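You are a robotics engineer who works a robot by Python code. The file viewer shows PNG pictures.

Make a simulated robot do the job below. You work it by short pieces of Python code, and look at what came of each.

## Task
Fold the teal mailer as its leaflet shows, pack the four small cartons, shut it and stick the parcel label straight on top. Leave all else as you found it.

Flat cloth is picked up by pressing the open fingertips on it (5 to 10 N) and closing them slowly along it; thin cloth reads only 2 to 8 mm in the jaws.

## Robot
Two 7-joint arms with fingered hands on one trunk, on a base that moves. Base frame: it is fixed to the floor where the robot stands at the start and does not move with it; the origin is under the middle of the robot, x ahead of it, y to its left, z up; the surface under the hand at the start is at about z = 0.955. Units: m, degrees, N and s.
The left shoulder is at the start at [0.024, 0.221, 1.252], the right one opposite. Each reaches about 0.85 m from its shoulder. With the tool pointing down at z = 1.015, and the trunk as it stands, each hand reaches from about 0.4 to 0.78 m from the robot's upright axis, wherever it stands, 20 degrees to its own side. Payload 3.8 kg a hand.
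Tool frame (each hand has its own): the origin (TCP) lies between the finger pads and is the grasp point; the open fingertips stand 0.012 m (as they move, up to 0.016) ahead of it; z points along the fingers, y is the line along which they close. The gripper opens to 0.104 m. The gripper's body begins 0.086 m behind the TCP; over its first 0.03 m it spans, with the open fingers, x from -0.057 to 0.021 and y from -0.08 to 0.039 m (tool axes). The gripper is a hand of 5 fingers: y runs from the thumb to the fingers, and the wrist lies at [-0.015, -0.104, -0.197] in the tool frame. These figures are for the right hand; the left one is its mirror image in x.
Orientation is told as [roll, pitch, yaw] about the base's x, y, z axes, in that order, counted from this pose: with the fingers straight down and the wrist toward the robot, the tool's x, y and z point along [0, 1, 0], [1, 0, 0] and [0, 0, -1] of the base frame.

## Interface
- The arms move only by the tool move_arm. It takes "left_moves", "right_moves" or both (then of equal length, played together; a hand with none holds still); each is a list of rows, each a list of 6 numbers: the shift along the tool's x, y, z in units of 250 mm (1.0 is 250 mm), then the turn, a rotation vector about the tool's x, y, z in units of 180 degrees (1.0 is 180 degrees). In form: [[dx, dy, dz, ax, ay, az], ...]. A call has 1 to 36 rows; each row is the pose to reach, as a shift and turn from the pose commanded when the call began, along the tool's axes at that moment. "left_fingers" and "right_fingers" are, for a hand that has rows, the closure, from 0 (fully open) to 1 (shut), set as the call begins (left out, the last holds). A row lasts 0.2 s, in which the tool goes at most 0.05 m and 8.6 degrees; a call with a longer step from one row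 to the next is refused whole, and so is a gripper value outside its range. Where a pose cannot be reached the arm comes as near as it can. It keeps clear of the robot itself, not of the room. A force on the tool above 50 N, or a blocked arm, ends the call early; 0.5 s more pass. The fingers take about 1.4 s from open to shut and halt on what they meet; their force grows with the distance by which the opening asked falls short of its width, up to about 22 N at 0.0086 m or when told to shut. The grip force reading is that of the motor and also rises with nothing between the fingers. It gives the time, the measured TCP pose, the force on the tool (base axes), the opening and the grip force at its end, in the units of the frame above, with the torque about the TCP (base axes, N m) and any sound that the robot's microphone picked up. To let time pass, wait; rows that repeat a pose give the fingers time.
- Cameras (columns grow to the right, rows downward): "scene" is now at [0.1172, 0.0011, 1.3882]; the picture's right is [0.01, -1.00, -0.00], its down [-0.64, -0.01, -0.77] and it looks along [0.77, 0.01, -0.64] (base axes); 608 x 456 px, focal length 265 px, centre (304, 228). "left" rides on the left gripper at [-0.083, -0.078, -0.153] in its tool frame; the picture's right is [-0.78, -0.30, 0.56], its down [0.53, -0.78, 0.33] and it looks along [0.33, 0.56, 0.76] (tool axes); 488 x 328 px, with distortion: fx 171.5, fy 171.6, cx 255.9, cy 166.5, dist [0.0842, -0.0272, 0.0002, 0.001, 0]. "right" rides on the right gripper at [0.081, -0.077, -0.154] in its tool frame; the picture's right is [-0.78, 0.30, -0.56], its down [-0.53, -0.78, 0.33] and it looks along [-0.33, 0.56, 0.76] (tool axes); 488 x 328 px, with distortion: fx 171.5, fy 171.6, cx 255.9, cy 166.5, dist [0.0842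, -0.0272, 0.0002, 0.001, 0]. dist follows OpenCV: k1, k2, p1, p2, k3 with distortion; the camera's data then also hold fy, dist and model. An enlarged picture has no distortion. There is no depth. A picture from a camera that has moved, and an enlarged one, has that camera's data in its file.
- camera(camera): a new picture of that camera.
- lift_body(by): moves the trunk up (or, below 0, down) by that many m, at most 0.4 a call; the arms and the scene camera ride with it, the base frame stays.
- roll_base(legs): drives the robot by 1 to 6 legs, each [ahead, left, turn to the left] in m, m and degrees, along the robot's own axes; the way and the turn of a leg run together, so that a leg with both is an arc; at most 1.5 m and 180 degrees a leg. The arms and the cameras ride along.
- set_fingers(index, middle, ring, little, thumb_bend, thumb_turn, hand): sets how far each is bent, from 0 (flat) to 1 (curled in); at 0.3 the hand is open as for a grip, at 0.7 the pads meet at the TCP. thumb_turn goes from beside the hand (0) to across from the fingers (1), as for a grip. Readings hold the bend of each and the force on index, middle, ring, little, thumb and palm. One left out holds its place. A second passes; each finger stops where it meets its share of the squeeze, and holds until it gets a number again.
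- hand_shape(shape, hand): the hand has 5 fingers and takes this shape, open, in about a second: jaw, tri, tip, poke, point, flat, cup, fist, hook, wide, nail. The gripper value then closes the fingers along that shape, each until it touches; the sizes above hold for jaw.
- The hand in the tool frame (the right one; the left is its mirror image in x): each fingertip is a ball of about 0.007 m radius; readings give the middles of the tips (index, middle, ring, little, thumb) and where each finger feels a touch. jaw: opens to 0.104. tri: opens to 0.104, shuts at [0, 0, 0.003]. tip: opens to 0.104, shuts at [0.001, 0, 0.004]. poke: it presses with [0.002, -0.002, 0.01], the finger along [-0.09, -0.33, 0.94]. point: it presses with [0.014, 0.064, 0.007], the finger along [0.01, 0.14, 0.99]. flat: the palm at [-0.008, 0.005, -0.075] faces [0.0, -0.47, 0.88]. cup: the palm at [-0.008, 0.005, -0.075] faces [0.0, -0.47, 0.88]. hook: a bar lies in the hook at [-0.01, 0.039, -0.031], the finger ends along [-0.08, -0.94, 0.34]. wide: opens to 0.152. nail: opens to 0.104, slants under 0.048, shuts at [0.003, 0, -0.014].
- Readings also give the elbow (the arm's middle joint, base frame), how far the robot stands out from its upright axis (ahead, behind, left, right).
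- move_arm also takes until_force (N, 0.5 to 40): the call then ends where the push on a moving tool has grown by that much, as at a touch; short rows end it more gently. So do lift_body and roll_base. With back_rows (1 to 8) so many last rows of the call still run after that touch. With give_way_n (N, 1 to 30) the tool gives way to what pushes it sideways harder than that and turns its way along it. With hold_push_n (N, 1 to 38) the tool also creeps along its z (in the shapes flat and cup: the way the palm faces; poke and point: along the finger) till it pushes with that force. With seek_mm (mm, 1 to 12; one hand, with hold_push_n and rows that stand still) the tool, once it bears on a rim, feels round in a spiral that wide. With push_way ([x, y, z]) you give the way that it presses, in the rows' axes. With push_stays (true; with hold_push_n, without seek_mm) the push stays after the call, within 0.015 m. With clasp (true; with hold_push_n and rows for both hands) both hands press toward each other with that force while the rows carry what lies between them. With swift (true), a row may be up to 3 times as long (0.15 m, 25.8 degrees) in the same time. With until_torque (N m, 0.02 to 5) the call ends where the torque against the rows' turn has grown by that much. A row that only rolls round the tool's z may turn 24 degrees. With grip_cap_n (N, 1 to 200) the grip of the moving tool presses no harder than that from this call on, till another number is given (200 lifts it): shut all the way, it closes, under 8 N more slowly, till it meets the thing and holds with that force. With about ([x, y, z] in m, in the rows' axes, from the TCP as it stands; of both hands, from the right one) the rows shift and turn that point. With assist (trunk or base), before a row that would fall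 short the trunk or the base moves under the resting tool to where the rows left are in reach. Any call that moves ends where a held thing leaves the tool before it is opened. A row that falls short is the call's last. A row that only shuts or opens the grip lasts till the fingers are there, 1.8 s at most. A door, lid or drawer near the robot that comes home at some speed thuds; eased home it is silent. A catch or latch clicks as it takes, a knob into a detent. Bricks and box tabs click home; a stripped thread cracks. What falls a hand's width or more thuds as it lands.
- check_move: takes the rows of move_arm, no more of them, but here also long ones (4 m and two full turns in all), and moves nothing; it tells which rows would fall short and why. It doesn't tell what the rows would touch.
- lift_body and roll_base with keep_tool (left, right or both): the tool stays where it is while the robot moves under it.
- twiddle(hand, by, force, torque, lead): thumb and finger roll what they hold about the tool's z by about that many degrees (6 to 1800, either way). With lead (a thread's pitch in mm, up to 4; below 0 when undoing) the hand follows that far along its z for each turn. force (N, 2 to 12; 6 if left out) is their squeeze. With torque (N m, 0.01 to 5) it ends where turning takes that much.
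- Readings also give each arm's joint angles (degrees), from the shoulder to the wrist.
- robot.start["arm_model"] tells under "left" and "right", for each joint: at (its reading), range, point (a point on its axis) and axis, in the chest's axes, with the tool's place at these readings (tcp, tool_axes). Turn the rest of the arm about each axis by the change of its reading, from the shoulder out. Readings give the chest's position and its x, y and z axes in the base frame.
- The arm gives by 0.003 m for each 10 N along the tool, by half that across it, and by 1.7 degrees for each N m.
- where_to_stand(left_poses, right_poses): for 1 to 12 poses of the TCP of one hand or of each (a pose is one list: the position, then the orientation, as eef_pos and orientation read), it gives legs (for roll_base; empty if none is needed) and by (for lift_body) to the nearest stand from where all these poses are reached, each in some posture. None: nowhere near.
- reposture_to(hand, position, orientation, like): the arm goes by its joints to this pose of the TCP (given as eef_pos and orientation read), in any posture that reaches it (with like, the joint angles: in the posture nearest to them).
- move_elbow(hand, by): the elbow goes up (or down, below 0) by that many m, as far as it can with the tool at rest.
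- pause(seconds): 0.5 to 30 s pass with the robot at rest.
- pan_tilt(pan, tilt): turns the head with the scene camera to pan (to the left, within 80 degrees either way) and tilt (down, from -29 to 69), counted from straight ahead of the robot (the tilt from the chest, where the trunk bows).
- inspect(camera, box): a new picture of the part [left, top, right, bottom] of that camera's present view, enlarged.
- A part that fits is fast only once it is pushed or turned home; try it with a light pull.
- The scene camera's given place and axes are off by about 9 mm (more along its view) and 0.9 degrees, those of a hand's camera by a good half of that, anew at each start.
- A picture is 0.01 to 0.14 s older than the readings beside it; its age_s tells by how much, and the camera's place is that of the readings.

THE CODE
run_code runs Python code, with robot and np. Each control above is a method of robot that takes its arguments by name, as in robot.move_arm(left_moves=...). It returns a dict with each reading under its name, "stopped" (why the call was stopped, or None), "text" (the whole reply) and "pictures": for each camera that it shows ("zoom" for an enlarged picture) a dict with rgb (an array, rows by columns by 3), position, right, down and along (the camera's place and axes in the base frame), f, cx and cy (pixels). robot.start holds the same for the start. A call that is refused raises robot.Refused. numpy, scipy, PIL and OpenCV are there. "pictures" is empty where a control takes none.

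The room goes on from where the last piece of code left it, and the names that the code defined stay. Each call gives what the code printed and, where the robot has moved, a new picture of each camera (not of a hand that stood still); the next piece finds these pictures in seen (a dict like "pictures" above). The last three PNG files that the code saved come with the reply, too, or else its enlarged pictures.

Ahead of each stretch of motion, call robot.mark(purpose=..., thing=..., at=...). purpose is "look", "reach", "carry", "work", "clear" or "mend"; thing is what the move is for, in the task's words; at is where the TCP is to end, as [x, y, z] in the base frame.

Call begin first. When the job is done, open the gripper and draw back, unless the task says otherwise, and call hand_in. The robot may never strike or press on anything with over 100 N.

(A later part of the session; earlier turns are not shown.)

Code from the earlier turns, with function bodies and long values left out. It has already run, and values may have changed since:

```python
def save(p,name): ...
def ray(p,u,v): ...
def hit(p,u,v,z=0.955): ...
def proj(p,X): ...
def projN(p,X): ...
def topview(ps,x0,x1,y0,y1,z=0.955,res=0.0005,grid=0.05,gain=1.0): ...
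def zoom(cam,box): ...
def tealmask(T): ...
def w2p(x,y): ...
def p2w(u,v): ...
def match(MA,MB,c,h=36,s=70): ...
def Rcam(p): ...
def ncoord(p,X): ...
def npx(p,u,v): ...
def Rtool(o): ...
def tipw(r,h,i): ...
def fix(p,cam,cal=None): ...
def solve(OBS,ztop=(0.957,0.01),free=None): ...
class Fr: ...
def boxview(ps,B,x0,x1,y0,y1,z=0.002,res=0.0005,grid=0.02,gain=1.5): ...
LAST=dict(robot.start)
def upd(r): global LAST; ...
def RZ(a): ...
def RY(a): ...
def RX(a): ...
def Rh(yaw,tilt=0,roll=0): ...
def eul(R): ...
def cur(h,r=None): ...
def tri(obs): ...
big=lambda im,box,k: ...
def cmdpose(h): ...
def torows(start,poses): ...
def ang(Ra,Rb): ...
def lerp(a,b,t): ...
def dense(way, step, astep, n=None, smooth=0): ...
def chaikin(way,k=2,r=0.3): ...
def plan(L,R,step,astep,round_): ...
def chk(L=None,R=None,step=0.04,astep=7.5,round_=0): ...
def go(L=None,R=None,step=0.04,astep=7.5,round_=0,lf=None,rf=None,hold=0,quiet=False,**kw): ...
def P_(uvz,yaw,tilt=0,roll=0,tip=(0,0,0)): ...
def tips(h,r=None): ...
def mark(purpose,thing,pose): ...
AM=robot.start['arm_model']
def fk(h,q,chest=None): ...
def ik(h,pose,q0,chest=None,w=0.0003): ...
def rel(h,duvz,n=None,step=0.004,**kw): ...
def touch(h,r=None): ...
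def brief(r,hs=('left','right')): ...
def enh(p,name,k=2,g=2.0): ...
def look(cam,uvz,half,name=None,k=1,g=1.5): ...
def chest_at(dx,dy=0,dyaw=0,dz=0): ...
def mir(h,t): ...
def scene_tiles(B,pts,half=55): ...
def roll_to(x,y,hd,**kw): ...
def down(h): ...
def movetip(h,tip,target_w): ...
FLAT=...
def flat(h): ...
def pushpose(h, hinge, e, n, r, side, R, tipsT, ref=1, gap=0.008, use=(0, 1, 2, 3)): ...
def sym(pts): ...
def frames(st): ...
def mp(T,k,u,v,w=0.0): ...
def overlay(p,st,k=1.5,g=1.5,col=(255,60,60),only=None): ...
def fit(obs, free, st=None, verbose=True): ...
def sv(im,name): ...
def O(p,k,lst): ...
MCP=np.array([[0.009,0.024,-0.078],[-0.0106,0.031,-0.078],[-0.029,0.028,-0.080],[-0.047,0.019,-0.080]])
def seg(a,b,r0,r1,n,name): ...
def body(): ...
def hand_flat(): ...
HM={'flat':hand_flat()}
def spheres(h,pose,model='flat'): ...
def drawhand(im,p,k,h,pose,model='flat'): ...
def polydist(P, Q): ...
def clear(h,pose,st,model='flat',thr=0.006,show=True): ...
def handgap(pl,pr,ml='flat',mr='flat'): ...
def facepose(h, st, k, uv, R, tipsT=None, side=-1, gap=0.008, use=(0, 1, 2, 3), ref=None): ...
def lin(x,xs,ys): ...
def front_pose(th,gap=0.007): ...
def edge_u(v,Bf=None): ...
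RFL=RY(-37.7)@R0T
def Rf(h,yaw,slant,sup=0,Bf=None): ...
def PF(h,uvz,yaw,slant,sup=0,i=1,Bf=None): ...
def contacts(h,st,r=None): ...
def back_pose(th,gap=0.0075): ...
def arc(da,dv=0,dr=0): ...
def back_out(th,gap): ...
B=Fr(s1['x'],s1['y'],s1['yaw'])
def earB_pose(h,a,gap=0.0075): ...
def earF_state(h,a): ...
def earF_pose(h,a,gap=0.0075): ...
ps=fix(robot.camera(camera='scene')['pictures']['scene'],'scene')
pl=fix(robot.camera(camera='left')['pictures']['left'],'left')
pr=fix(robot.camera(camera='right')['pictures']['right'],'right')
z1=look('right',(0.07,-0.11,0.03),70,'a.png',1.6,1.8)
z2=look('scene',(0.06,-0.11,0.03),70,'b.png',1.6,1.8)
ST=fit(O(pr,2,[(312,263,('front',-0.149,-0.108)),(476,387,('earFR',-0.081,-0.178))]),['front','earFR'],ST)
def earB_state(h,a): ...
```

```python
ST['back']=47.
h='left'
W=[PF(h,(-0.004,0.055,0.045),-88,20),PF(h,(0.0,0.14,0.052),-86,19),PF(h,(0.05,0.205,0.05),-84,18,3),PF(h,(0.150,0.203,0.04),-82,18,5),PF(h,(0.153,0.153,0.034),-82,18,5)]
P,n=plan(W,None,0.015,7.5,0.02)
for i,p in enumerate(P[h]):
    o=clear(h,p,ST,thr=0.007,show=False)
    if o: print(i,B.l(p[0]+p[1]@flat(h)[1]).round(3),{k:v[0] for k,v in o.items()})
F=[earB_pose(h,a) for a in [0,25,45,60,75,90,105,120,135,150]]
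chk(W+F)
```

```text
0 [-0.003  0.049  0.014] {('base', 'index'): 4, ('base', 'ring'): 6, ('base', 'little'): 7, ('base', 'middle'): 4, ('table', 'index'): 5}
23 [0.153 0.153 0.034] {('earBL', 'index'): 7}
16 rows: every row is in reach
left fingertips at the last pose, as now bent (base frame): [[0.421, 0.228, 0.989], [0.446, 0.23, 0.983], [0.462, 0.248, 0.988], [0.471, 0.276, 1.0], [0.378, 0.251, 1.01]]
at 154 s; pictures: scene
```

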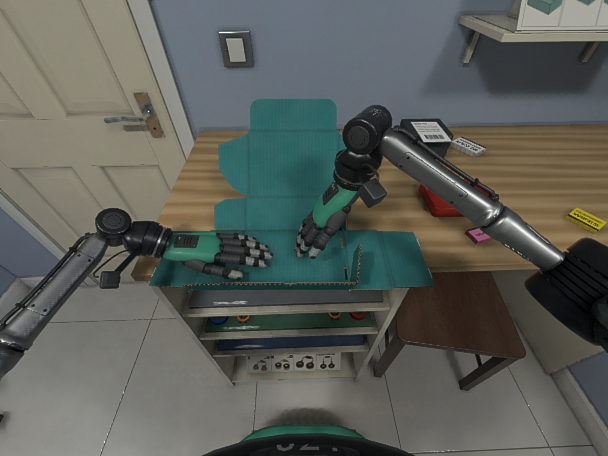

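```python
mark('reach','left rear ear of the mailer',W[-1])
W[0]=PF(h,(-0.004,0.055,0.05),-88,20);W[1]=PF(h,(0.0,0.14,0.058),-86,19);W[2]=PF(h,(0.05,0.205,0.056),-84,18,3);W[3]=PF(h,(0.150,0.203,0.045),-82,18,5)
r=go(W[:4],step=0.035,round_=0.02)
print(tips(h).round(3))
r=go(W[4:],step=0.02); print(tips(h).round(3)); brief(r,['right'])
```

```text
left t 156.7 box [ 0.1158  0.2944 -0.011 ] ori [-7.2, -14.5, -85.6] F [-0.3 -0.3 -0.6] ff [0.0, 0.0, 0.0, 0.0, 0.0, 0.1] op 0.0959 q [56.3, 33.9, -23.2, 38.8, 90.0, -97.5, -87.2]
[[0.125 0.208 0.039]
 [0.148 0.2   0.032]
 [0.168 0.214 0.033]
 [0.187 0.241 0.036]
 [0.091 0.246 0.054]]
left t 158.8 box [ 0.1267  0.2434 -0.0196] ori [-4.8, -19.7, -85.8] F [-0.1 -0.8  0.6] ff [0.0, 0.0, 0.1, 0.0, 0.0, 0.0] op 0.0959 q [51.1, 30.9, -20.3, 45.0, 92.1, -92.5, -85.5]
[[0.133 0.162 0.037]
 [0.157 0.153 0.033]
 [0.177 0.167 0.033]
 [0.195 0.195 0.036]
 [0.099 0.2   0.048]]
right t 158.8 box [ 0.0054 -0.1081  0.0428] ori [1.1, 29.8, 82.7] F [-0.2 -3.2 14.6] ff [0.0, 15.2, 0.0, 0.0, 0.0, 0.0] op 0.0 q [59.5, 26.6, -55.0, 98.6, 66.6, -104.8, -29.6]
   touch [None, [-0.0106, 0.1109, -0.0175], None, None, None]
at 159 s; pictures: scene, right, left
```

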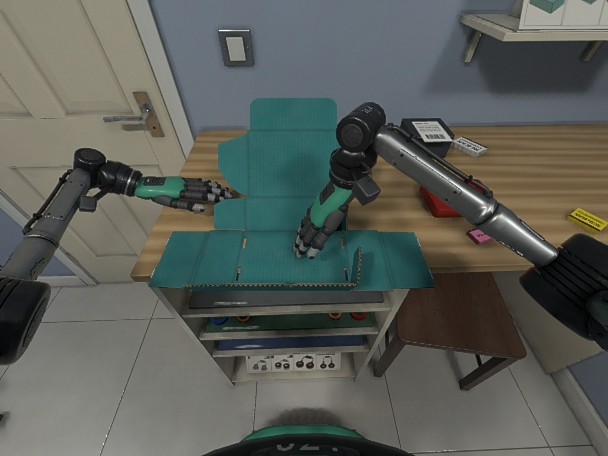

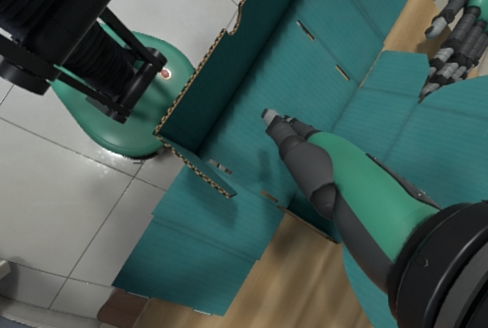

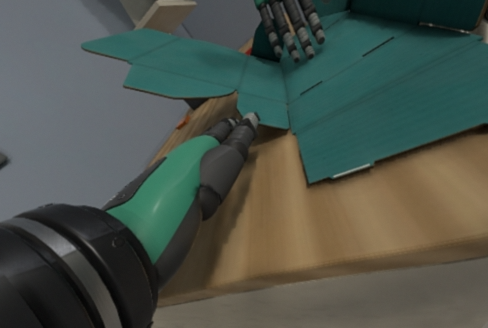

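```python
F=[earB_pose(h,a) for a in [-15,0,25,45,60,75,90,105]]
mark('work','left rear ear of the mailer',earB_pose(h,150))
r=go(F,step=0.014); print(tips(h).round(3))
ps=fix(r['pictures']['scene'],'scene'); pr=fix(robot.camera(camera='right')['pictures']['right'],'right')
sv(overlay(ps,earB_state(h,105),2),'a.png');sv(overlay(pr,earB_state(h,105),2),'b.png')
```

```text
left t 161.6 box [0.0029 0.1908 0.0085] ori [0.0, -14.7, -80.7] F [-0.   1.8  0.1] ff [0.0, 0.7, 0.1, 0.1, 0.1, 0.0] op 0.0 q [13.4, 47.4, -8.2, 105.2, 93.0, -75.1, -56.9]
   touch [None, [0.0138, 0.1141, -0.019], None, None, None]
[[ 0.017  0.104  0.057]
 [ 0.04   0.099  0.054]
 [ 0.058  0.116  0.056]
 [ 0.074  0.144  0.063]
 [-0.023  0.138  0.07 ]]
Traceback (most recent call last):
  File "code94", line 4, in <module>
    ps=fix(r['pictures']['scene'],'scene'); pr=fix(robot.camera(camera='right')['pictures']['right'],'right')
           ~~~~~~~~~~~~~^^^^^^^^^
KeyError: 'scene'
at 162 s; pictures: scene, left
```

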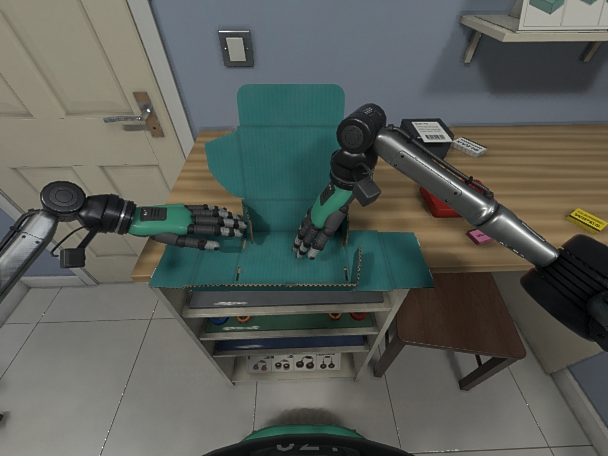

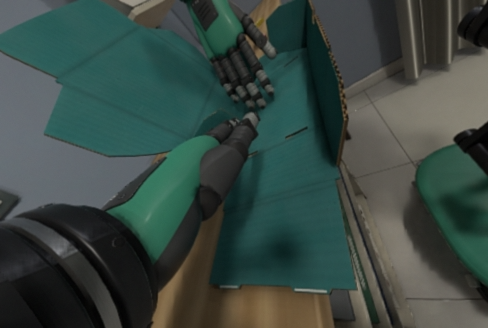

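```python
def pics():
    global ps,pl,pr
    ps=fix(robot.camera(camera='scene')['pictures']['scene'],'scene')
    pl=fix(robot.camera(camera='left')['pictures']['left'],'left')
    pr=fix(robot.camera(camera='right')['pictures']['right'],'right')
def show(st=None,k=2):
    pics(); st=st or ST
    sv(overlay(ps,st,k),'a.png');sv(overlay(pl,st,k),'b.png');sv(overlay(pr,st,k),'c.png')
show(earB_state(h,105))
```

```text
at 162 s; pictures: a.png, b.png, c.png
```

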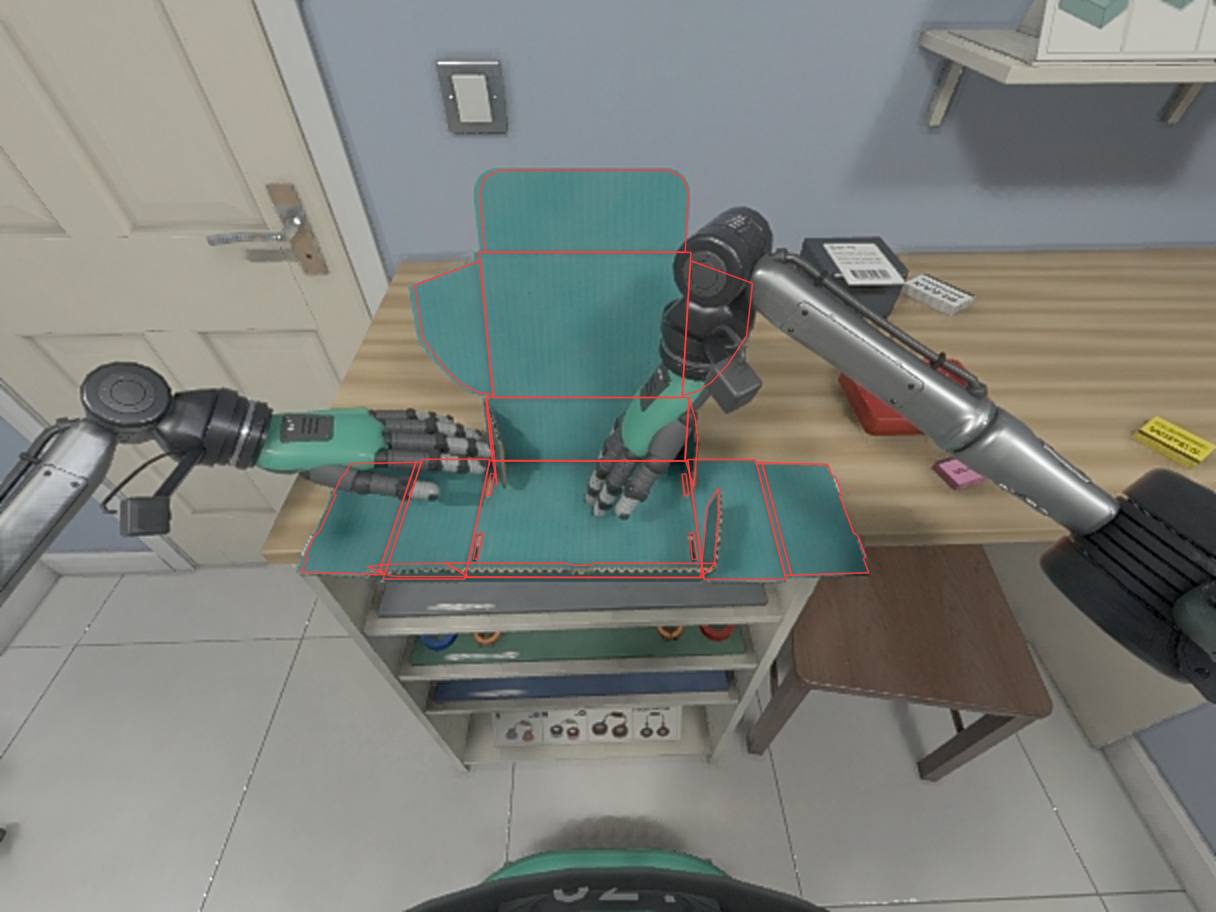

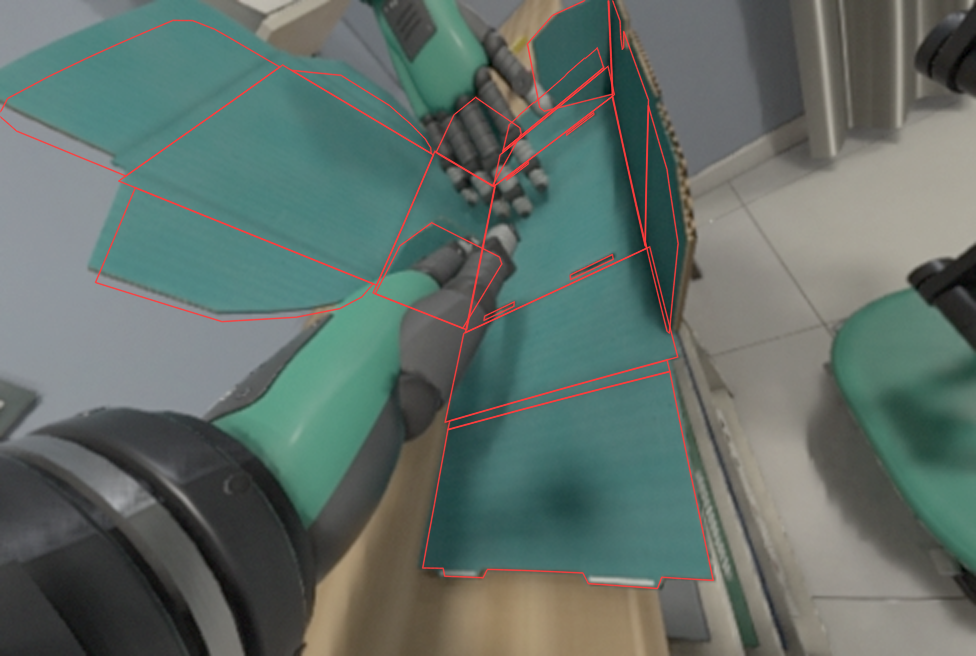

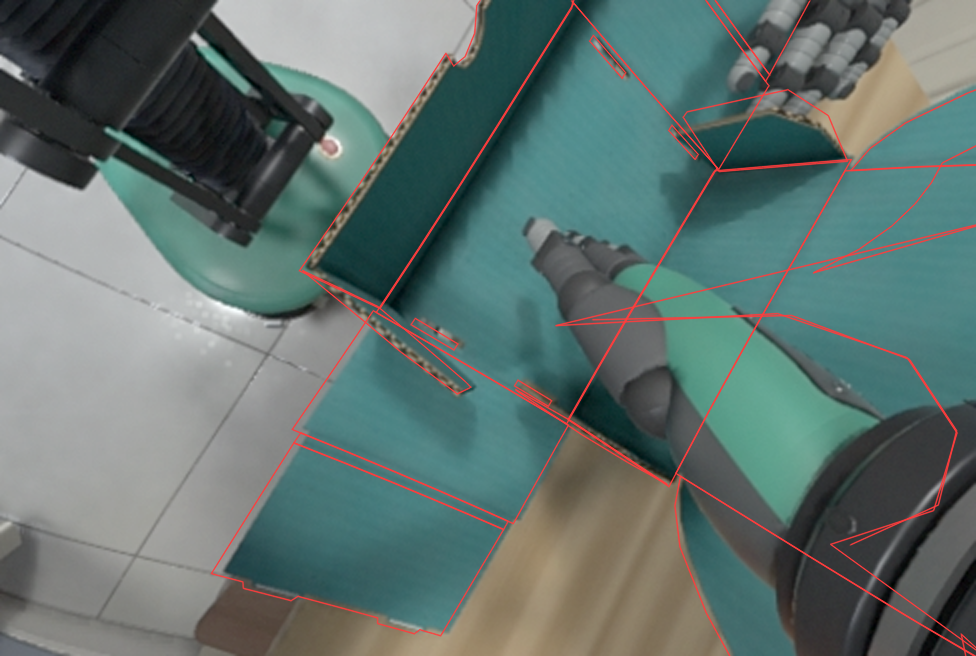

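```python
ST.update(back=64.,earBL=77.,front=66.,earFR=79.)
def earF_state(h,a):
    S='R' if h=='right' else 'L'
    return dict(ST,front=lin(a,[-15,0,25,60,90,120,150],[68,73,86,84,76,69,65]),**{'earF'+S:max(a,0)})
for a in [-15,0,25,60,90,120,150,155]:
    p=earF_pose('left',a); print(a,[B.l(p[0]+p[1]@flat('left')[i]).round(3) for i in (0,1,2,3,4)],handgap(p,cur('right'))); clear('left',p,earF_state('left',a),thr=0.008)
def pathclear(h,W,st,model='flat',thr=0.007,round_=0.02,step=0.012,start=None):
    w=[start or cmdpose(h)]+list(W); w=chaikin(w,2,round_) if round_ else w
    P=dense(w,step,5,dense(w,step,5))
    for i,p in enumerate(P):
        o=clear(h,p,st,model,thr=thr,show=False)
        if o: print(i,B.l(p[0]+p[1]@flat(h)[1]).round(3) if model=='flat' else B.l(p[0]).round(3),{k[0]+'/'+k[1]:v[0] for k,v in o.items()})
W=[PF(h,(0.02,0.17,0.052),-80,22),PF(h,(-0.04,0.205,0.048),-76,25),PF(h,(-0.135,0.205,0.04),-72,28),PF(h,(-0.135,0.152,0.034),-72,28)]
pathclear(h,W,ST,start=earB_pose(h,80))
chk([earB_pose(h,a) for a in [120,135,150,120,90,80]]+W+[earF_pose(h,a) for a in [0,25,60,90,120,150]]);
```

```text
-15 [array([-0.135,  0.148,  0.028]), array([-0.111,  0.142,  0.028]), array([-0.094,  0.158,  0.032]), array([-0.08 ,  0.188,  0.039]), array([-0.175,  0.177,  0.048])] (0.178, 'middle', 'index')
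    earFL/ring -1 [-0.11, 0.158, -0.007] earFL/little 5 
0 [array([-0.132,  0.148,  0.03 ]), array([-0.108,  0.142,  0.03 ]), array([-0.091,  0.158,  0.034]), array([-0.077,  0.188,  0.04 ]), array([-0.172,  0.177,  0.05 ])] (0.176, 'middle', 'index')
    earFL/ring -1 [-0.11, 0.158, -0.007] earFL/little 5 
25 [array([-0.103,  0.148,  0.036]), array([-0.079,  0.142,  0.035]), array([-0.062,  0.157,  0.039]), array([-0.047,  0.186,  0.046]), array([-0.141,  0.176,  0.06 ])] (0.162, 'middle', 'index')
    earFL/ring -1 [-0.11, 0.158, -0.007] earFL/little 7 
60 [array([-0.065,  0.145,  0.045]), array([-0.042,  0.137,  0.041]), array([-0.024,  0.152,  0.045]), array([-0.007,  0.18 ,  0.054]), array([-0.101,  0.172,  0.073])] (0.146, 'middle', 'middle')
    earFL/ring 2  earFL/middle -1 [-0.109, 0.154, -0.008]
90 [array([-0.057,  0.123,  0.054]), array([-0.033,  0.116,  0.049]), array([-0.015,  0.128,  0.053]), array([0.004, 0.155, 0.064]), array([-0.089,  0.15 ,  0.086])] (0.125, 'middle', 'middle')
    earFL/index 7  earFL/middle -1 [-0.109, 0.158, -0.008]
120 [array([-0.049,  0.092,  0.054]), array([-0.026,  0.084,  0.047]), array([-0.007,  0.095,  0.052]), array([0.013, 0.12 , 0.065]), array([-0.079,  0.117,  0.09 ])] (0.094, 'middle', 'index')
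    earFL/index -1 [-0.114, 0.152, -0.008] earFL/middle 1 [-0.099, 0.172, -0.009] earBL/little 6 
150 [array([-0.06 ,  0.069,  0.048]), array([-0.039,  0.06 ,  0.039]), array([-0.018,  0.069,  0.045]), array([0.003, 0.092, 0.059]), array([-0.089,  0.091,  0.086])] (0.073, 'middle', 'index')
    earFL/index -1 [-0.11, 0.158, -0.008] earFL/thumb 7 
155 [array([-0.064,  0.066,  0.046]), array([-0.042,  0.057,  0.038]), array([-0.022,  0.067,  0.043]), array([0.   , 0.089, 0.057]), array([-0.092,  0.089,  0.085])] (0.072, 'middle', 'index')
    earFL/index -1 [-0.11, 0.158, -0.007] earFL/thumb 5 
0 [0.034 0.134 0.05 ] {'earBL/middle': 5}
19 rows: every row is in reach
left fingertips at the last pose, as now bent (base frame): [[0.319, 0.244, 1.005], [0.34, 0.236, 0.995], [0.363, 0.245, 0.999], [0.386, 0.262, 1.014], [0.295, 0.276, 1.041]]
at 162 s; pictures: scene
```

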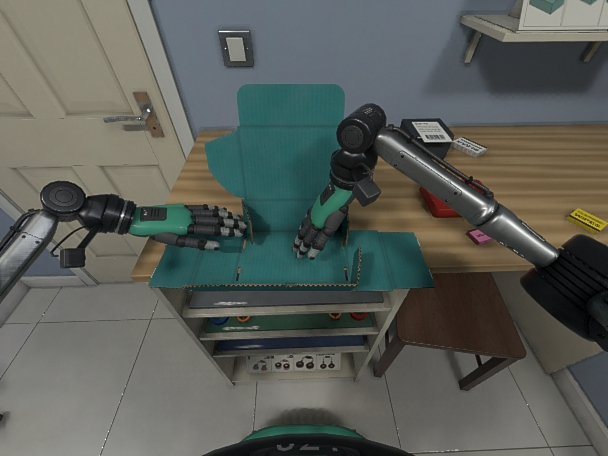

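```python
r=go([earB_pose(h,a) for a in [120,135,150]],step=0.014); print(tips(h).round(3))
p1=fix(robot.camera(camera='right')['pictures']['right'],'right'); sv(overlay(p1,earB_state(h,150),2),'a.png')
if not r.get('stopped') and np.linalg.norm(r['left_wrist_force'])<7:
    mark('reach','left front ear of the mailer',W[-1])
    r=go([earB_pose(h,a) for a in [120,90]]+W,step=0.03,round_=0.015); print(tips(h).round(3))
```

```text
left t 163.0 box [0.0013 0.1489 0.0186] ori [0.3, -5.6, -63.3] F [0.  0.  0.3] ff [0.1, 0.6, 0.0, 0.1, 0.0, 0.0] op 0.0 q [15.7, 48.2, -15.5, 119.2, 70.1, -70.3, -23.3]
   touch [None, [0.0151, 0.1135, -0.0174], None, None, None]
[[ 0.044  0.064  0.053]
 [ 0.067  0.069  0.046]
 [ 0.08   0.088  0.052]
 [ 0.087  0.119  0.062]
 [-0.003  0.083  0.072]]
left t 166.9 box [-0.1796  0.2476 -0.0001] ori [-0.1, -9.6, -79.3] F [-0.2  0.4  0.3] ff [0.1, 0.1, 0.1, 0.1, 0.0, 0.1] op 0.0 q [-39.6, 40.3, 35.9, 134.2, 95.1, -81.0, -64.0]
[[-0.162  0.157  0.04 ]
 [-0.138  0.154  0.037]
 [-0.121  0.17   0.04 ]
 [-0.106  0.199  0.048]
 [-0.203  0.189  0.057]]
at 167 s; pictures: scene, right, left, a.png
```

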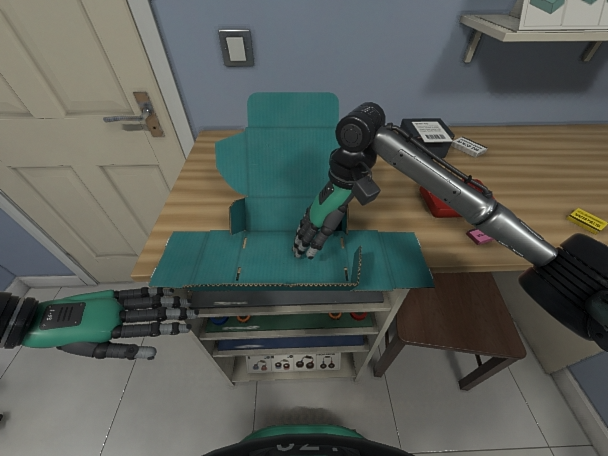

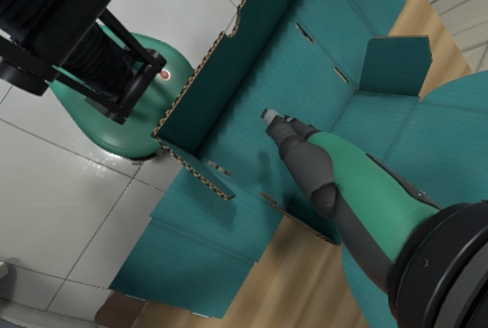

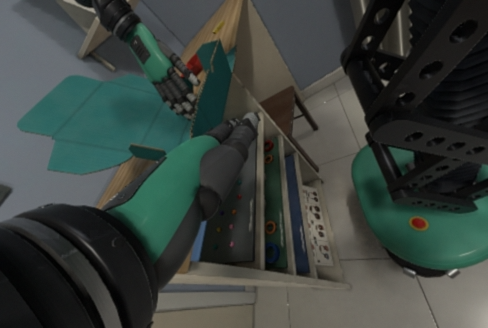

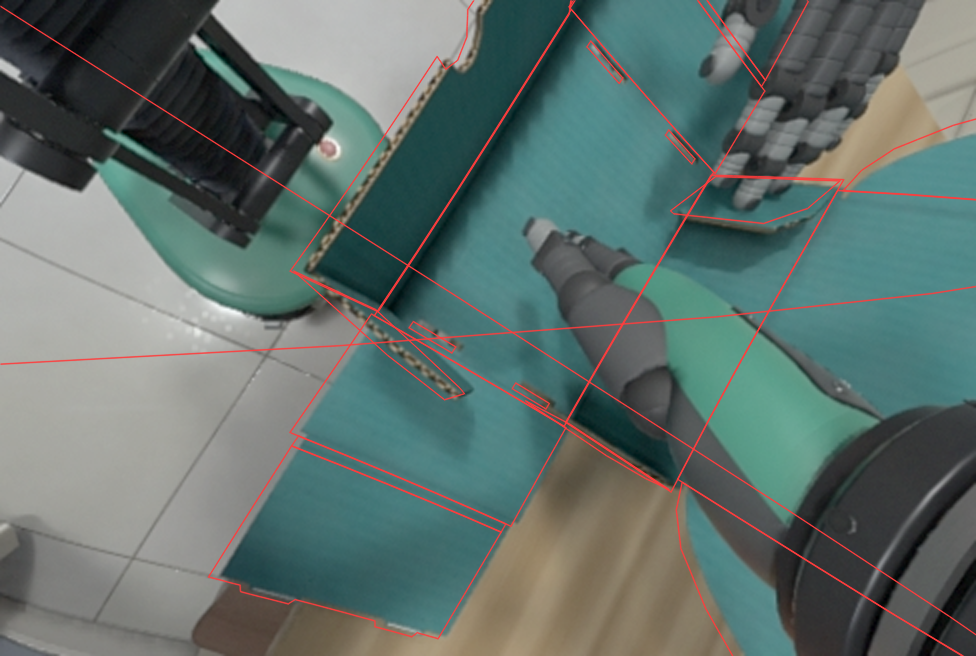

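```python
mark('work','left front ear of the mailer',earF_pose(h,152))
r=go([PF(h,(-0.128,0.142,0.032),-72,28)]+[earF_pose(h,a) for a in [0,25,45,60,75,90,105,120]],step=0.014); print(tips(h).round(3))
show(earF_state(h,120))
```

```text
left t 170.8 box [-0.0536  0.1859  0.0484] ori [-6.3, 11.1, -88.2] F [-0.8  0.9 -0.3] ff [0.8, 0.0, 0.0, 0.0, 0.0, 0.1] op 0.096 q [32.9, 52.6, -25.3, 115.3, 85.7, -95.4, -35.6]
   touch [[-0.0165, 0.1042, -0.0224], None, None, None, None]
[[-0.047  0.087  0.055]
 [-0.024  0.082  0.045]
 [-0.003  0.093  0.049]
 [ 0.016  0.115  0.063]
 [-0.078  0.115  0.089]]
at 171 s; pictures: scene, left, a.png, b.png, c.png
```

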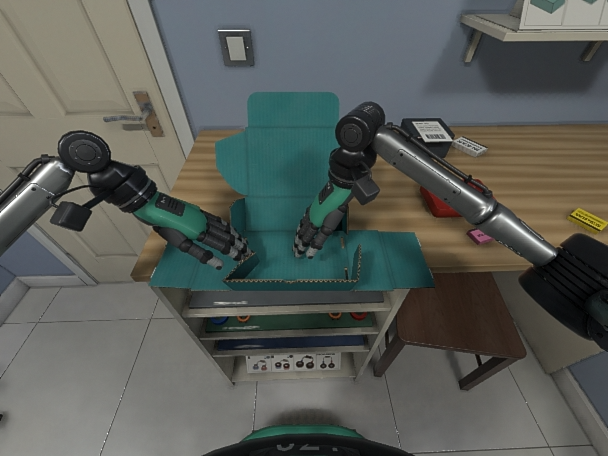

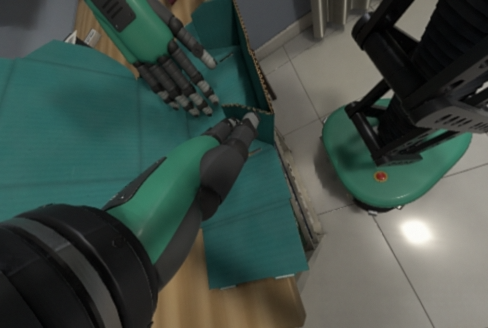

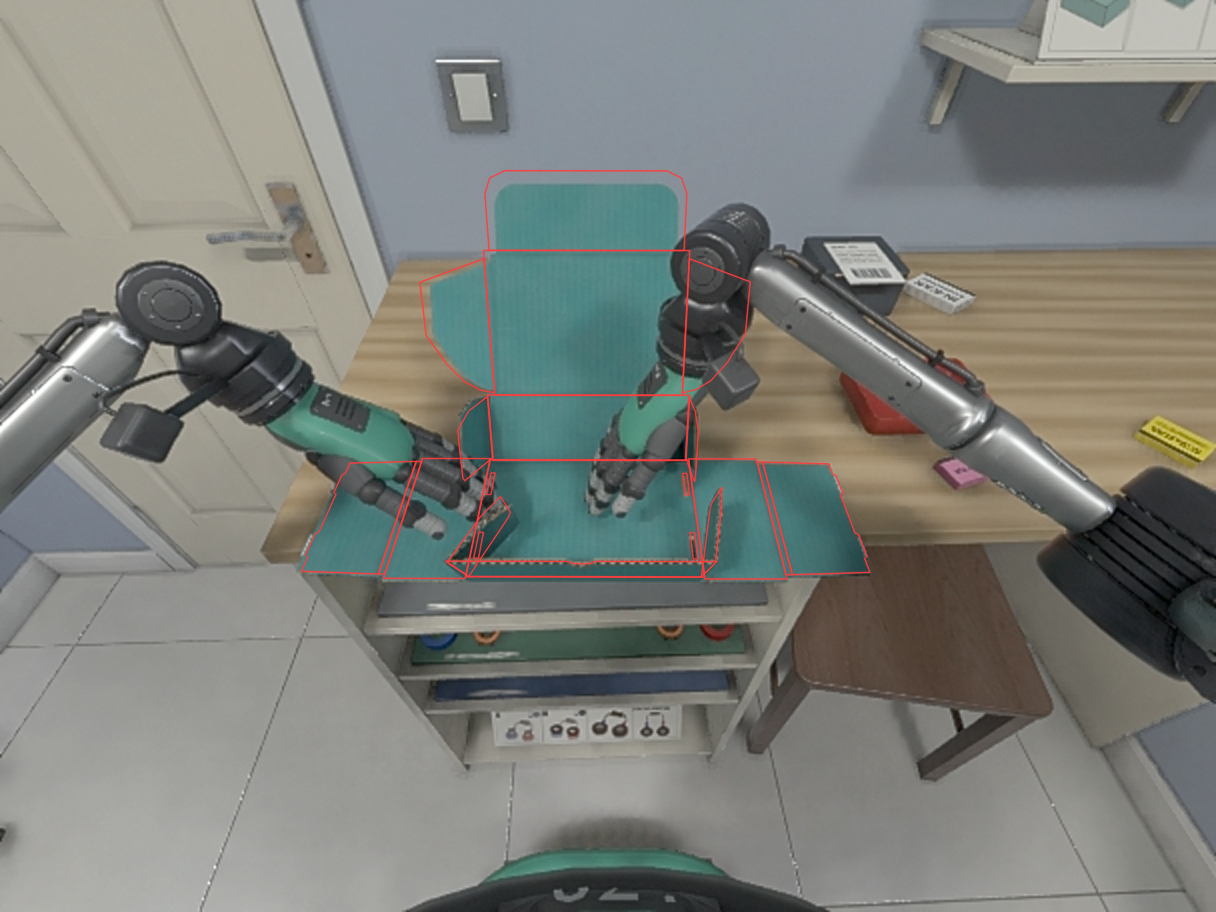

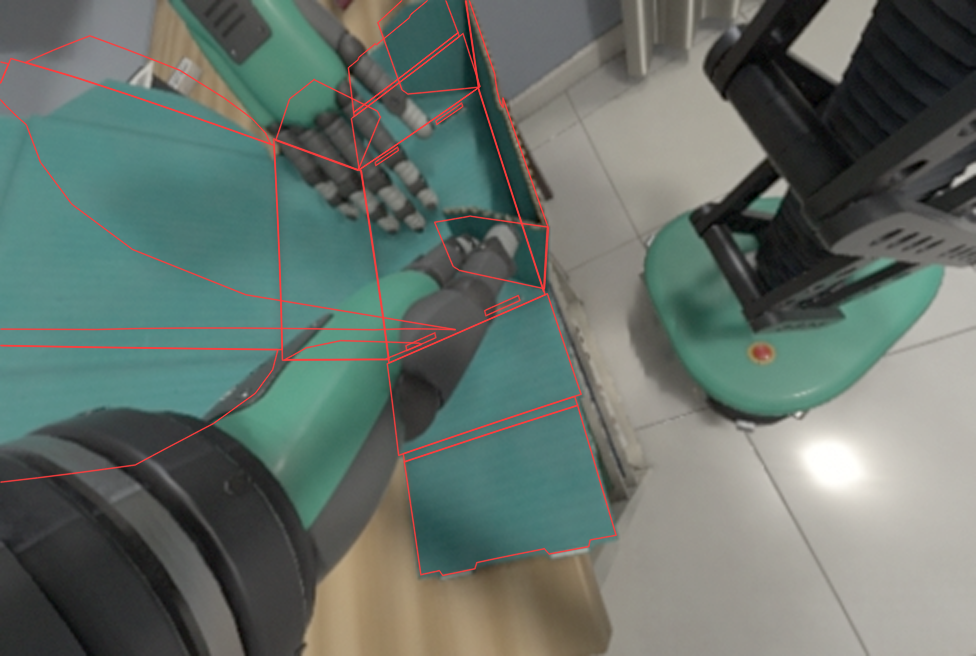

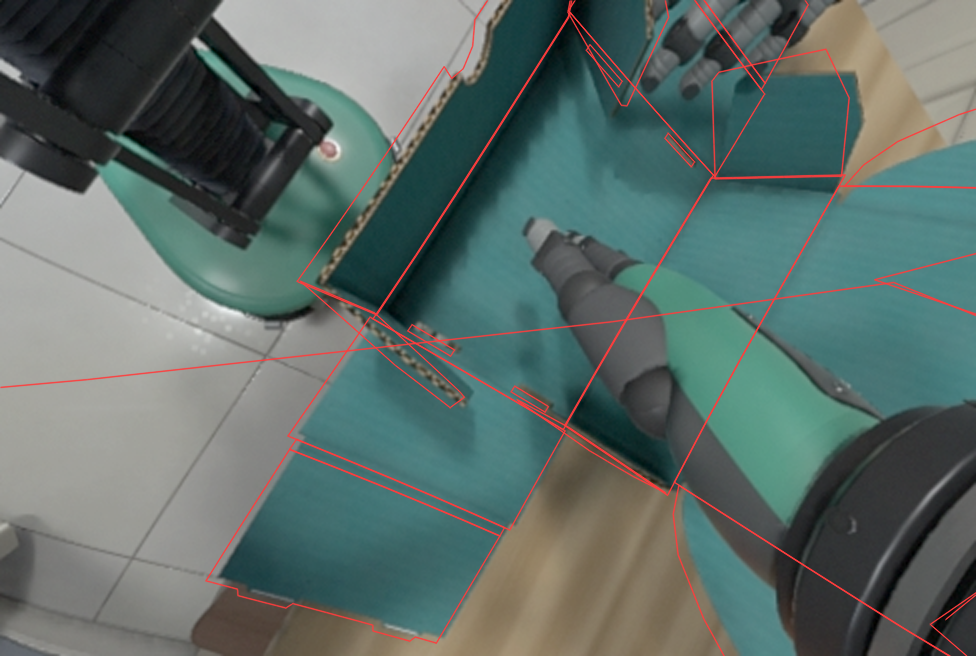

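```python
ST.update(back=55.,earBL=70.,front=66.,earFL=76.)
print([round(edge_u(v),3) for v in (-0.25,-0.15,0,0.15,0.25)])
def side_pose(h,a,r=0.132,gap=0.0078,top=0):
    s=-1 if h=='right' else 1; S='R' if h=='right' else 'L'
    R=Rf(h,-s*lin(a,[0,20,50,90,120],[58,60,72,84,88]),lin(a,[0,20,50,90,120],[-2,-2,5,18,35]),lin(a,[0,30,60],[0,0,0]))
    st=dict(ST,**{'side'+S:a,'strip'+S:top})
    return facepose(h,st,'inner'+S,(lin(a,[0,10,45,90],[-0.060,-0.058,-0.03,-0.01]),s*(0.111+r)),R,gap=gap,use=(0,1,2)),st
for a in [-4,0,8,15,30,45,60,75,90,105,120]:
    p,st=side_pose('left',a); print(a,[B.l(p[0]+p[1]@flat('left')[i]).round(3) for i in (0,1,2,3,4)],handgap(p,cur('right'))); clear('left',p,st,thr=0.008); clear('right',cur('right'),st,thr=0.004)
```

```text
[np.float64(-0.031), np.float64(-0.034), np.float64(-0.039), np.float64(-0.043), np.float64(-0.046)]
-4 [array([-0.089,  0.231, -0.021]), array([-0.065,  0.233, -0.015]), array([-0.053,  0.252, -0.016]), array([-0.047,  0.285, -0.023]), array([-0.137,  0.253, -0.024])] (0.236, 'middle', 'middle')
    innerL/ring -2 [-0.062, 0.267, -0.007] innerL/middle -1 [-0.07, 0.241, -0.007] table/little -7 []
    base/middle -3 [0.017, -0.003, 0.005] table/middle -1 []
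0 [array([-0.087,  0.235, -0.013]), array([-0.063,  0.237, -0.006]), array([-0.051,  0.257, -0.007]), array([-0.045,  0.289, -0.014]), array([-0.135,  0.257, -0.015])] (0.239, 'middle', 'middle')
    innerL/ring 1 [-0.056, 0.263, -0.009] innerL/middle 0 [-0.068, 0.244, -0.008] table/little -7 []
    base/middle -3 [0.017, -0.003, 0.005] table/middle -1 []
8 [array([-0.083,  0.24 ,  0.006]), array([-0.059,  0.241,  0.012]), array([-0.047,  0.26 ,  0.011]), array([-0.04 ,  0.293,  0.004]), array([-0.131,  0.262,  0.003])] (0.241, 'middle', 'middle')
    innerL/ring 4  innerL/middle 0 [-0.059, 0.241, -0.008] table/little -5 []
    base/middle -3 [0.017, -0.003, 0.005] table/middle -1 []
15 [array([-0.078,  0.239,  0.022]), array([-0.053,  0.24 ,  0.028]), array([-0.041,  0.259,  0.027]), array([-0.034,  0.292,  0.02 ]), array([-0.125,  0.262,  0.019])] (0.24, 'middle', 'middle')
    innerL/ring 6  innerL/middle 0 [-0.053, 0.242, -0.008]
    base/middle -3 [0.017, -0.003, 0.005] table/middle -1 []
30 [array([-0.065,  0.23 ,  0.055]), array([-0.041,  0.229,  0.061]), array([-0.027,  0.248,  0.06 ]), array([-0.017,  0.28 ,  0.054]), array([-0.111,  0.257,  0.054])] (0.231, 'middle', 'middle')
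    innerL/index 5  innerL/middle 0 [-0.041, 0.243, -0.008]
    base/middle -3 [0.017, -0.003, 0.005] table/middle -1 []
45 [array([-0.053,  0.214,  0.084]), array([-0.029,  0.21 ,  0.09 ]), array([-0.013,  0.227,  0.089]), array([-0.001,  0.258,  0.085]), array([-0.096,  0.245,  0.086])] (0.219, 'middle', 'middle')
    innerL/index 6  innerL/middle 0 [-0.029, 0.243, -0.008]
    base/middle -3 [0.017, -0.003, 0.005] table/middle -1 []
60 [array([-0.047,  0.19 ,  0.108]), array([-0.023,  0.184,  0.112]), array([-0.006,  0.199,  0.113]), array([0.01, 0.23, 0.11]), array([-0.086,  0.225,  0.113])] (0.201, 'middle', 'middle')
    innerL/index 7  innerL/middle 0 [-0.023, 0.243, -0.008]
    base/middle -3 [0.017, -0.003, 0.005] table/middle -1 []
75 [array([-0.04 ,  0.161,  0.124]), array([-0.016,  0.153,  0.127]), array([0.002, 0.167, 0.129]), array([0.02 , 0.196, 0.129]), array([-0.076,  0.198,  0.133])] (0.177, 'middle', 'middle')
    innerL/middle 0 [-0.016, 0.243, -0.008]
    base/middle -3 [0.017, -0.003, 0.005] table/middle -1 []
90 [array([-0.032,  0.129,  0.131]), array([-0.01 ,  0.119,  0.134]), array([0.009, 0.131, 0.136]), array([0.029, 0.159, 0.138]), array([-0.066,  0.168,  0.144])] (0.147, 'middle', 'middle')
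    innerL/middle 0 [-0.01, 0.243, -0.008]
    base/middle -3 [0.017, -0.003, 0.005] table/middle -1 []
105 [array([-0.032,  0.096,  0.131]), array([-0.01 ,  0.084,  0.131]), array([0.01 , 0.096, 0.135]), array([0.031, 0.122, 0.141]), array([-0.064,  0.134,  0.15 ])] (0.114, 'middle', 'palm')
    innerL/middle 0 [-0.01, 0.243, -0.008]
    base/middle -3 [0.017, -0.003, 0.005] table/middle -1 []
120 [array([-0.032,  0.064,  0.122]), array([-0.01 ,  0.052,  0.12 ]), array([0.01 , 0.062, 0.125]), array([0.032, 0.086, 0.135]), array([-0.062,  0.1  ,  0.146])] (0.08, 'middle', 'palm')
    innerL/middle 0 [-0.01, 0.243, -0.008]
    base/middle -3 [0.017, -0.003, 0.005] table/middle -1 []
at 171 s; pictures: none, as the robot has not moved
```

```python
print(AM['left']['range'])
def side_pose(h,a,r=0.132,gap=0.0078,top=0):
    s=-1 if h=='right' else 1; S='R' if h=='right' else 'L'
    R=Rf(h,-s*lin(a,[0,8,20,50,90,120],[42,44,52,72,84,88]),lin(a,[0,20,50,90,120],[-1,-1,5,18,35]),lin(a,[0,30,60],[0,0,0]))
    st=dict(ST,**{'side'+S:a,'strip'+S:top})
    return facepose(h,st,'inner'+S,(lin(a,[0,10,45,90],[-0.065,-0.063,-0.03,-0.01]),s*(0.111+r)),R,gap=gap,use=(0,1,2)),st
q=np.array(LAST['left_joint angles'],float)
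for a in [-6,0,8,15,30,45,60,75,90,105,120]:
    p,st=side_pose('left',a); q,e1,e2=ik('left',p,q); print(a,[B.l(p[0]+p[1]@flat('left')[i]).round(3) for i in (0,1,2,3)],q.round(),round(e1,4),round(e2,1)); clear('left',p,st,thr=0.008)
```

```text
[[-66.0, 170.0], [-23.0, 147.0], [-147.0, 147.0], [2.0, 144.0], [-164.0, 164.0], [-115.0, 115.0], [-172.0, 172.0]]
-6 [array([-0.091,  0.219, -0.026]), array([-0.069,  0.227, -0.019]), array([-0.063,  0.25 , -0.021]), array([-0.066,  0.283, -0.027])] [ -1.  93. -63. 111.  52.  47.   1.] 0.0 0.0
    innerL/ring -1 [-0.069, 0.257, -0.007] innerL/middle 1 [-0.069, 0.229, -0.009]
0 [array([-0.089,  0.228, -0.012]), array([-0.066,  0.236, -0.006]), array([-0.06 ,  0.258, -0.007]), array([-0.064,  0.291, -0.014])] [ -1.  95. -63. 112.  52.  48.   2.] 0.0 0.0
    innerL/ring 1 [-0.067, 0.263, -0.009] innerL/middle 0 [-0.066, 0.236, -0.008] table/ring 7 
8 [array([-0.086,  0.234,  0.006]), array([-0.063,  0.241,  0.012]), array([-0.056,  0.263,  0.011]), array([-0.058,  0.297,  0.005])] [ -1.  99. -61. 113.  50.  48.   7.] 0.0 0.0
    innerL/ring 4  innerL/middle 0 [-0.063, 0.241, -0.008] table/little 4 
15 [array([-0.08 ,  0.235,  0.022]), array([-0.057,  0.24 ,  0.028]), array([-0.048,  0.262,  0.027]), array([-0.047,  0.295,  0.021])] [ -1. 100. -57. 111.  42.  49.  16.] 0.0 0.0
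    innerL/ring 6  innerL/middle 0 [-0.057, 0.243, -0.008]
30 [array([-0.066,  0.228,  0.055]), array([-0.042,  0.229,  0.061]), array([-0.03 ,  0.249,  0.06 ]), array([-0.024,  0.282,  0.055])] [ -3. 103. -45. 108.  26.  50.  34.] 0.0 0.0
    innerL/index 4  innerL/middle 0 [-0.042, 0.243, -0.008]
45 [array([-0.053,  0.213,  0.084]), array([-0.029,  0.21 ,  0.09 ]), array([-0.014,  0.227,  0.089]), array([-0.002,  0.259,  0.085])] [-10. 102. -27. 105.   9.  53.  52.] 0.0 0.0
    innerL/index 6  innerL/middle 0 [-0.029, 0.243, -0.008]
60 [array([-0.047,  0.19 ,  0.108]), array([-0.023,  0.184,  0.112]), array([-0.006,  0.199,  0.113]), array([0.01, 0.23, 0.11])] [-20. 108. -12. 105.   6.  54.  59.] 0.0 0.0
    innerL/index 7  innerL/middle 0 [-0.023, 0.243, -0.008]
75 [array([-0.04 ,  0.161,  0.124]), array([-0.016,  0.153,  0.127]), array([0.002, 0.167, 0.129]), array([0.02 , 0.196, 0.129])] [-25. 116.  -4. 107.   6.  53.  63.] 0.0 0.0
    innerL/middle 0 [-0.016, 0.243, -0.008]
90 [array([-0.032,  0.129,  0.131]), array([-0.01 ,  0.119,  0.134]), array([0.009, 0.131, 0.136]), array([0.029, 0.159, 0.138])] [-30. 124.   4. 107.   7.  52.  66.] 0.0 0.0
    innerL/middle 0 [-0.01, 0.243, -0.008]
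105 [array([-0.032,  0.096,  0.131]), array([-0.01 ,  0.084,  0.131]), array([0.01 , 0.096, 0.135]), array([0.031, 0.122, 0.141])] [-28. 133.   7. 110.   5.  47.  73.] 0.0 0.0
    innerL/middle 0 [-0.01, 0.243, -0.008]
120 [array([-0.032,  0.064,  0.122]), array([-0.01 ,  0.052,  0.12 ]), array([0.01 , 0.062, 0.125]), array([0.032, 0.086, 0.135])] [-29. 143.  11. 112.   4.  43.  80.] 0.0 0.0
    innerL/middle 0 [-0.01, 0.243, -0.008]
at 171 s; pictures: none, as the robot has not moved
```

```python
W=[PF(h,(-0.035,0.165,0.056),-78,38),PF(h,(-0.08,0.225,0.04),-60,18),PF(h,(-0.108,0.24,0.012),-47,4),PF(h,(-0.102,0.24,-0.02),-42,-1),PF(h,(-0.066,0.235,-0.020),-42,-1)]
pathclear(h,W,ST,start=earF_pose(h,95),round_=0.012)
Sd=[side_pose(h,a)[0] for a in [0,8,15,30,45,60,75,90,105,118]]
chk([earF_pose(h,a) for a in [135,150,120,95]]+W+Sd);
```

```text
0 [-0.034  0.123  0.051] {'earFL/index': 5, 'earFL/ring': 5, 'earFL/middle': -7}
1 [-0.034  0.135  0.052] {'earFL/middle': 4}
21 rows: every row is in reach
left fingertips at the last pose, as now bent (base frame): [[0.347, 0.242, 1.084], [0.369, 0.23, 1.08], [0.391, 0.237, 1.083], [0.414, 0.257, 1.094], [0.322, 0.285, 1.104]]
at 171 s; pictures: scene
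```

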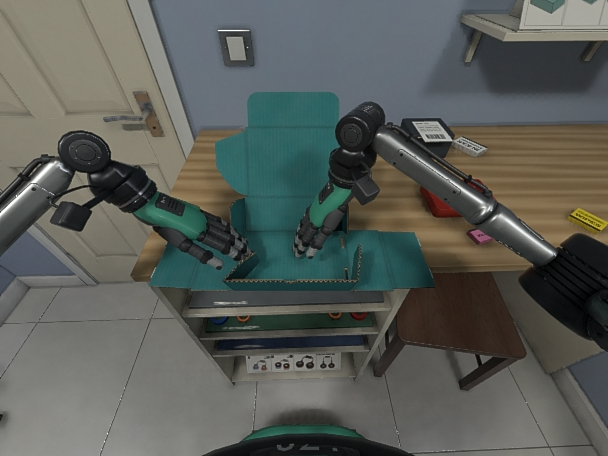

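```python
r=go([earF_pose(h,a) for a in [135,150]],step=0.014); print(tips(h).round(3))
p1=fix(robot.camera(camera='scene')['pictures']['scene'],'scene'); sv(overlay(p1,earF_state(h,150),2),'a.png')
if not r.get('stopped') and np.linalg.norm(r['left_wrist_force'])<7:
    mark('reach','left side wall of the mailer',W[-1])
    r=go([earF_pose(h,a) for a in [120,95]]+W,step=0.028,round_=0.012); print(tips(h).round(3))
```

```text
left t 171.7 box [-0.062   0.1637  0.0545] ori [-7.4, 16.7, -91.1] F [0.5 0.1 0. ] ff [0.7, 0.0, 0.1, 0.1, 0.0, 0.0] op 0.096 q [39.4, 47.8, -31.8, 115.9, 82.0, -101.5, -30.8]
   touch [[-0.0158, 0.1042, -0.0237], None, None, None, None]
[[-0.06   0.064  0.052]
 [-0.038  0.059  0.041]
 [-0.016  0.069  0.045]
 [ 0.005  0.089  0.06 ]
 [-0.088  0.091  0.089]]
left t 175.1 box [-0.1257  0.2766 -0.0984] ori [0.3, -38.5, -49.7] F [-0.6 -0.3 -0.3] ff [0.0, 0.1, 0.1, 0.1, 0.0, 0.0] op 0.0 q [-34.6, 14.0, 31.1, 109.7, 106.3, -65.0, -91.9]
[[-0.089  0.226 -0.019]
 [-0.066  0.236 -0.018]
 [-0.058  0.26  -0.019]
 [-0.062  0.292 -0.022]
 [-0.142  0.237 -0.025]]
at 175 s; pictures: scene, left, a.png
```

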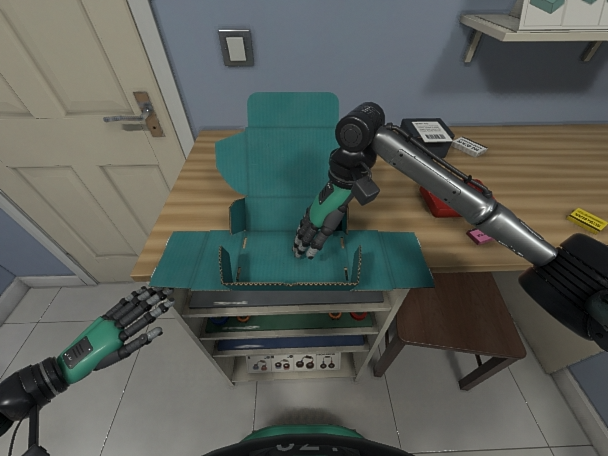

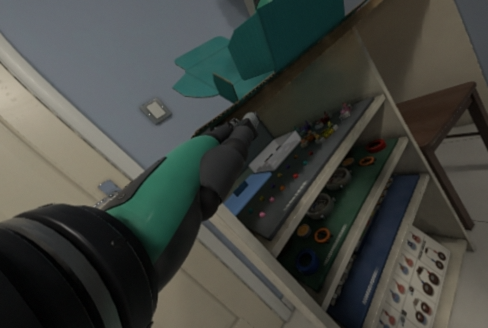

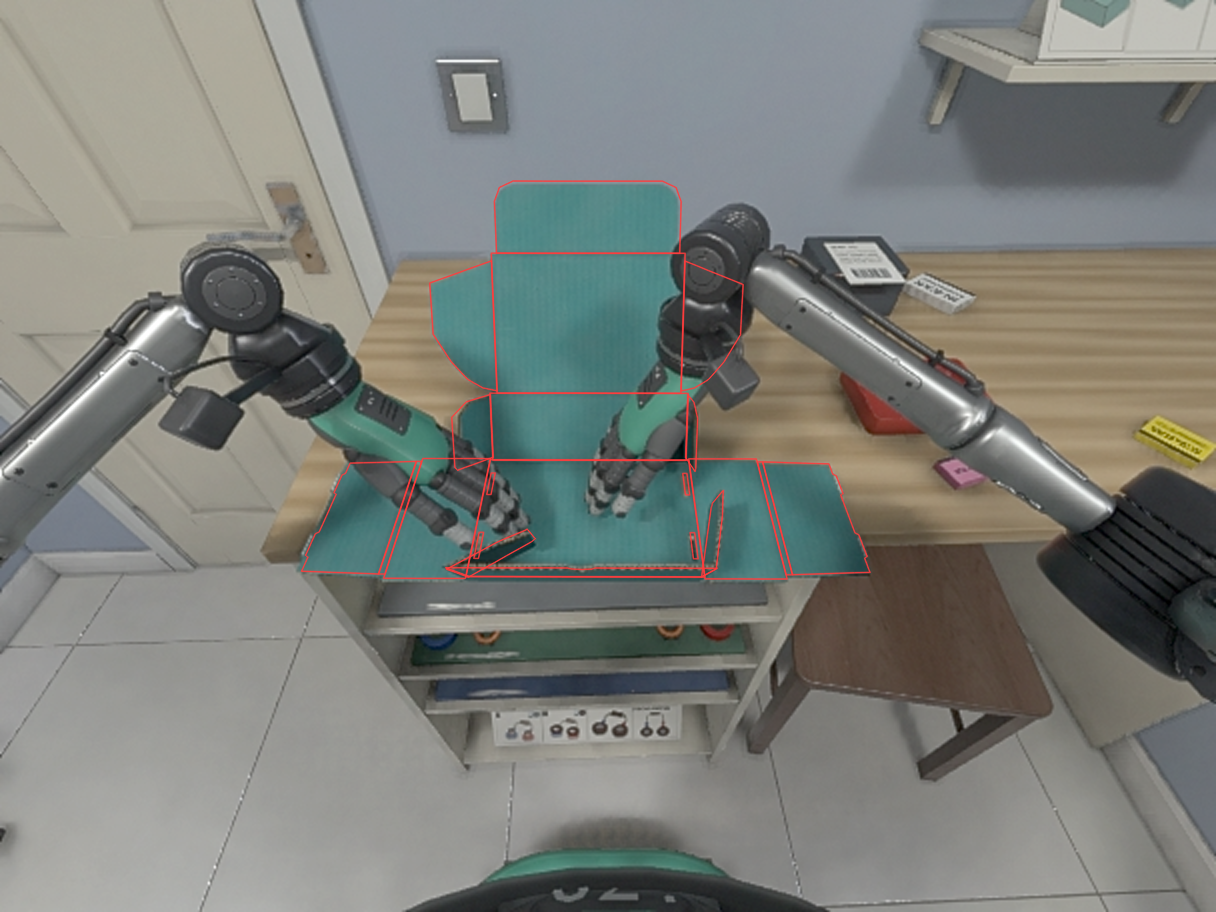

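```python
def sh(p,duvz): return (p[0]+B.R@np.array(duvz,float),p[1])
Sd=[sh(side_pose(h,0)[0],(0.003,-0.002,0)),sh(side_pose(h,8)[0],(0.003,-0.002,0))]+[side_pose(h,a)[0] for a in [15,30,45,60]]
mark('work','left side wall of the mailer',side_pose(h,115)[0])
r=go(Sd,step=0.014); print(tips(h).round(3)); brief(r,['right'])
show(side_pose(h,60)[1])
```

```text
left t 178.2 box [-0.0527  0.2608  0.0418] ori [-0.2, -29.4, -81.6] F [ 0.5  0.3 -0.5] ff [0.0, 0.9, 0.1, 0.0, 0.1, 0.0] op 0.0962 q [-6.7, 46.7, 17.9, 105.1, 112.7, -83.3, -71.4]
   touch [None, [0.0067, 0.1149, -0.0212], None, None, None]
[[-0.044  0.189  0.111]
 [-0.02   0.184  0.112]
 [-0.001  0.199  0.11 ]
 [ 0.013  0.229  0.111]
 [-0.084  0.225  0.112]]
right t 178.2 box [ 0.0059 -0.1052  0.0433] ori [0.8, 29.6, 82.5] F [ 0.5  0.8 12.9] ff [0.0, 13.8, 0.1, 0.1, 0.0, 0.0] op 0.0 q [59.6, 26.5, -54.9, 98.6, 66.6, -104.7, -29.4]
   touch [None, [-0.0123, 0.1114, -0.0167], None, None, None]
at 178 s; pictures: scene, left, a.png, b.png, c.png
```

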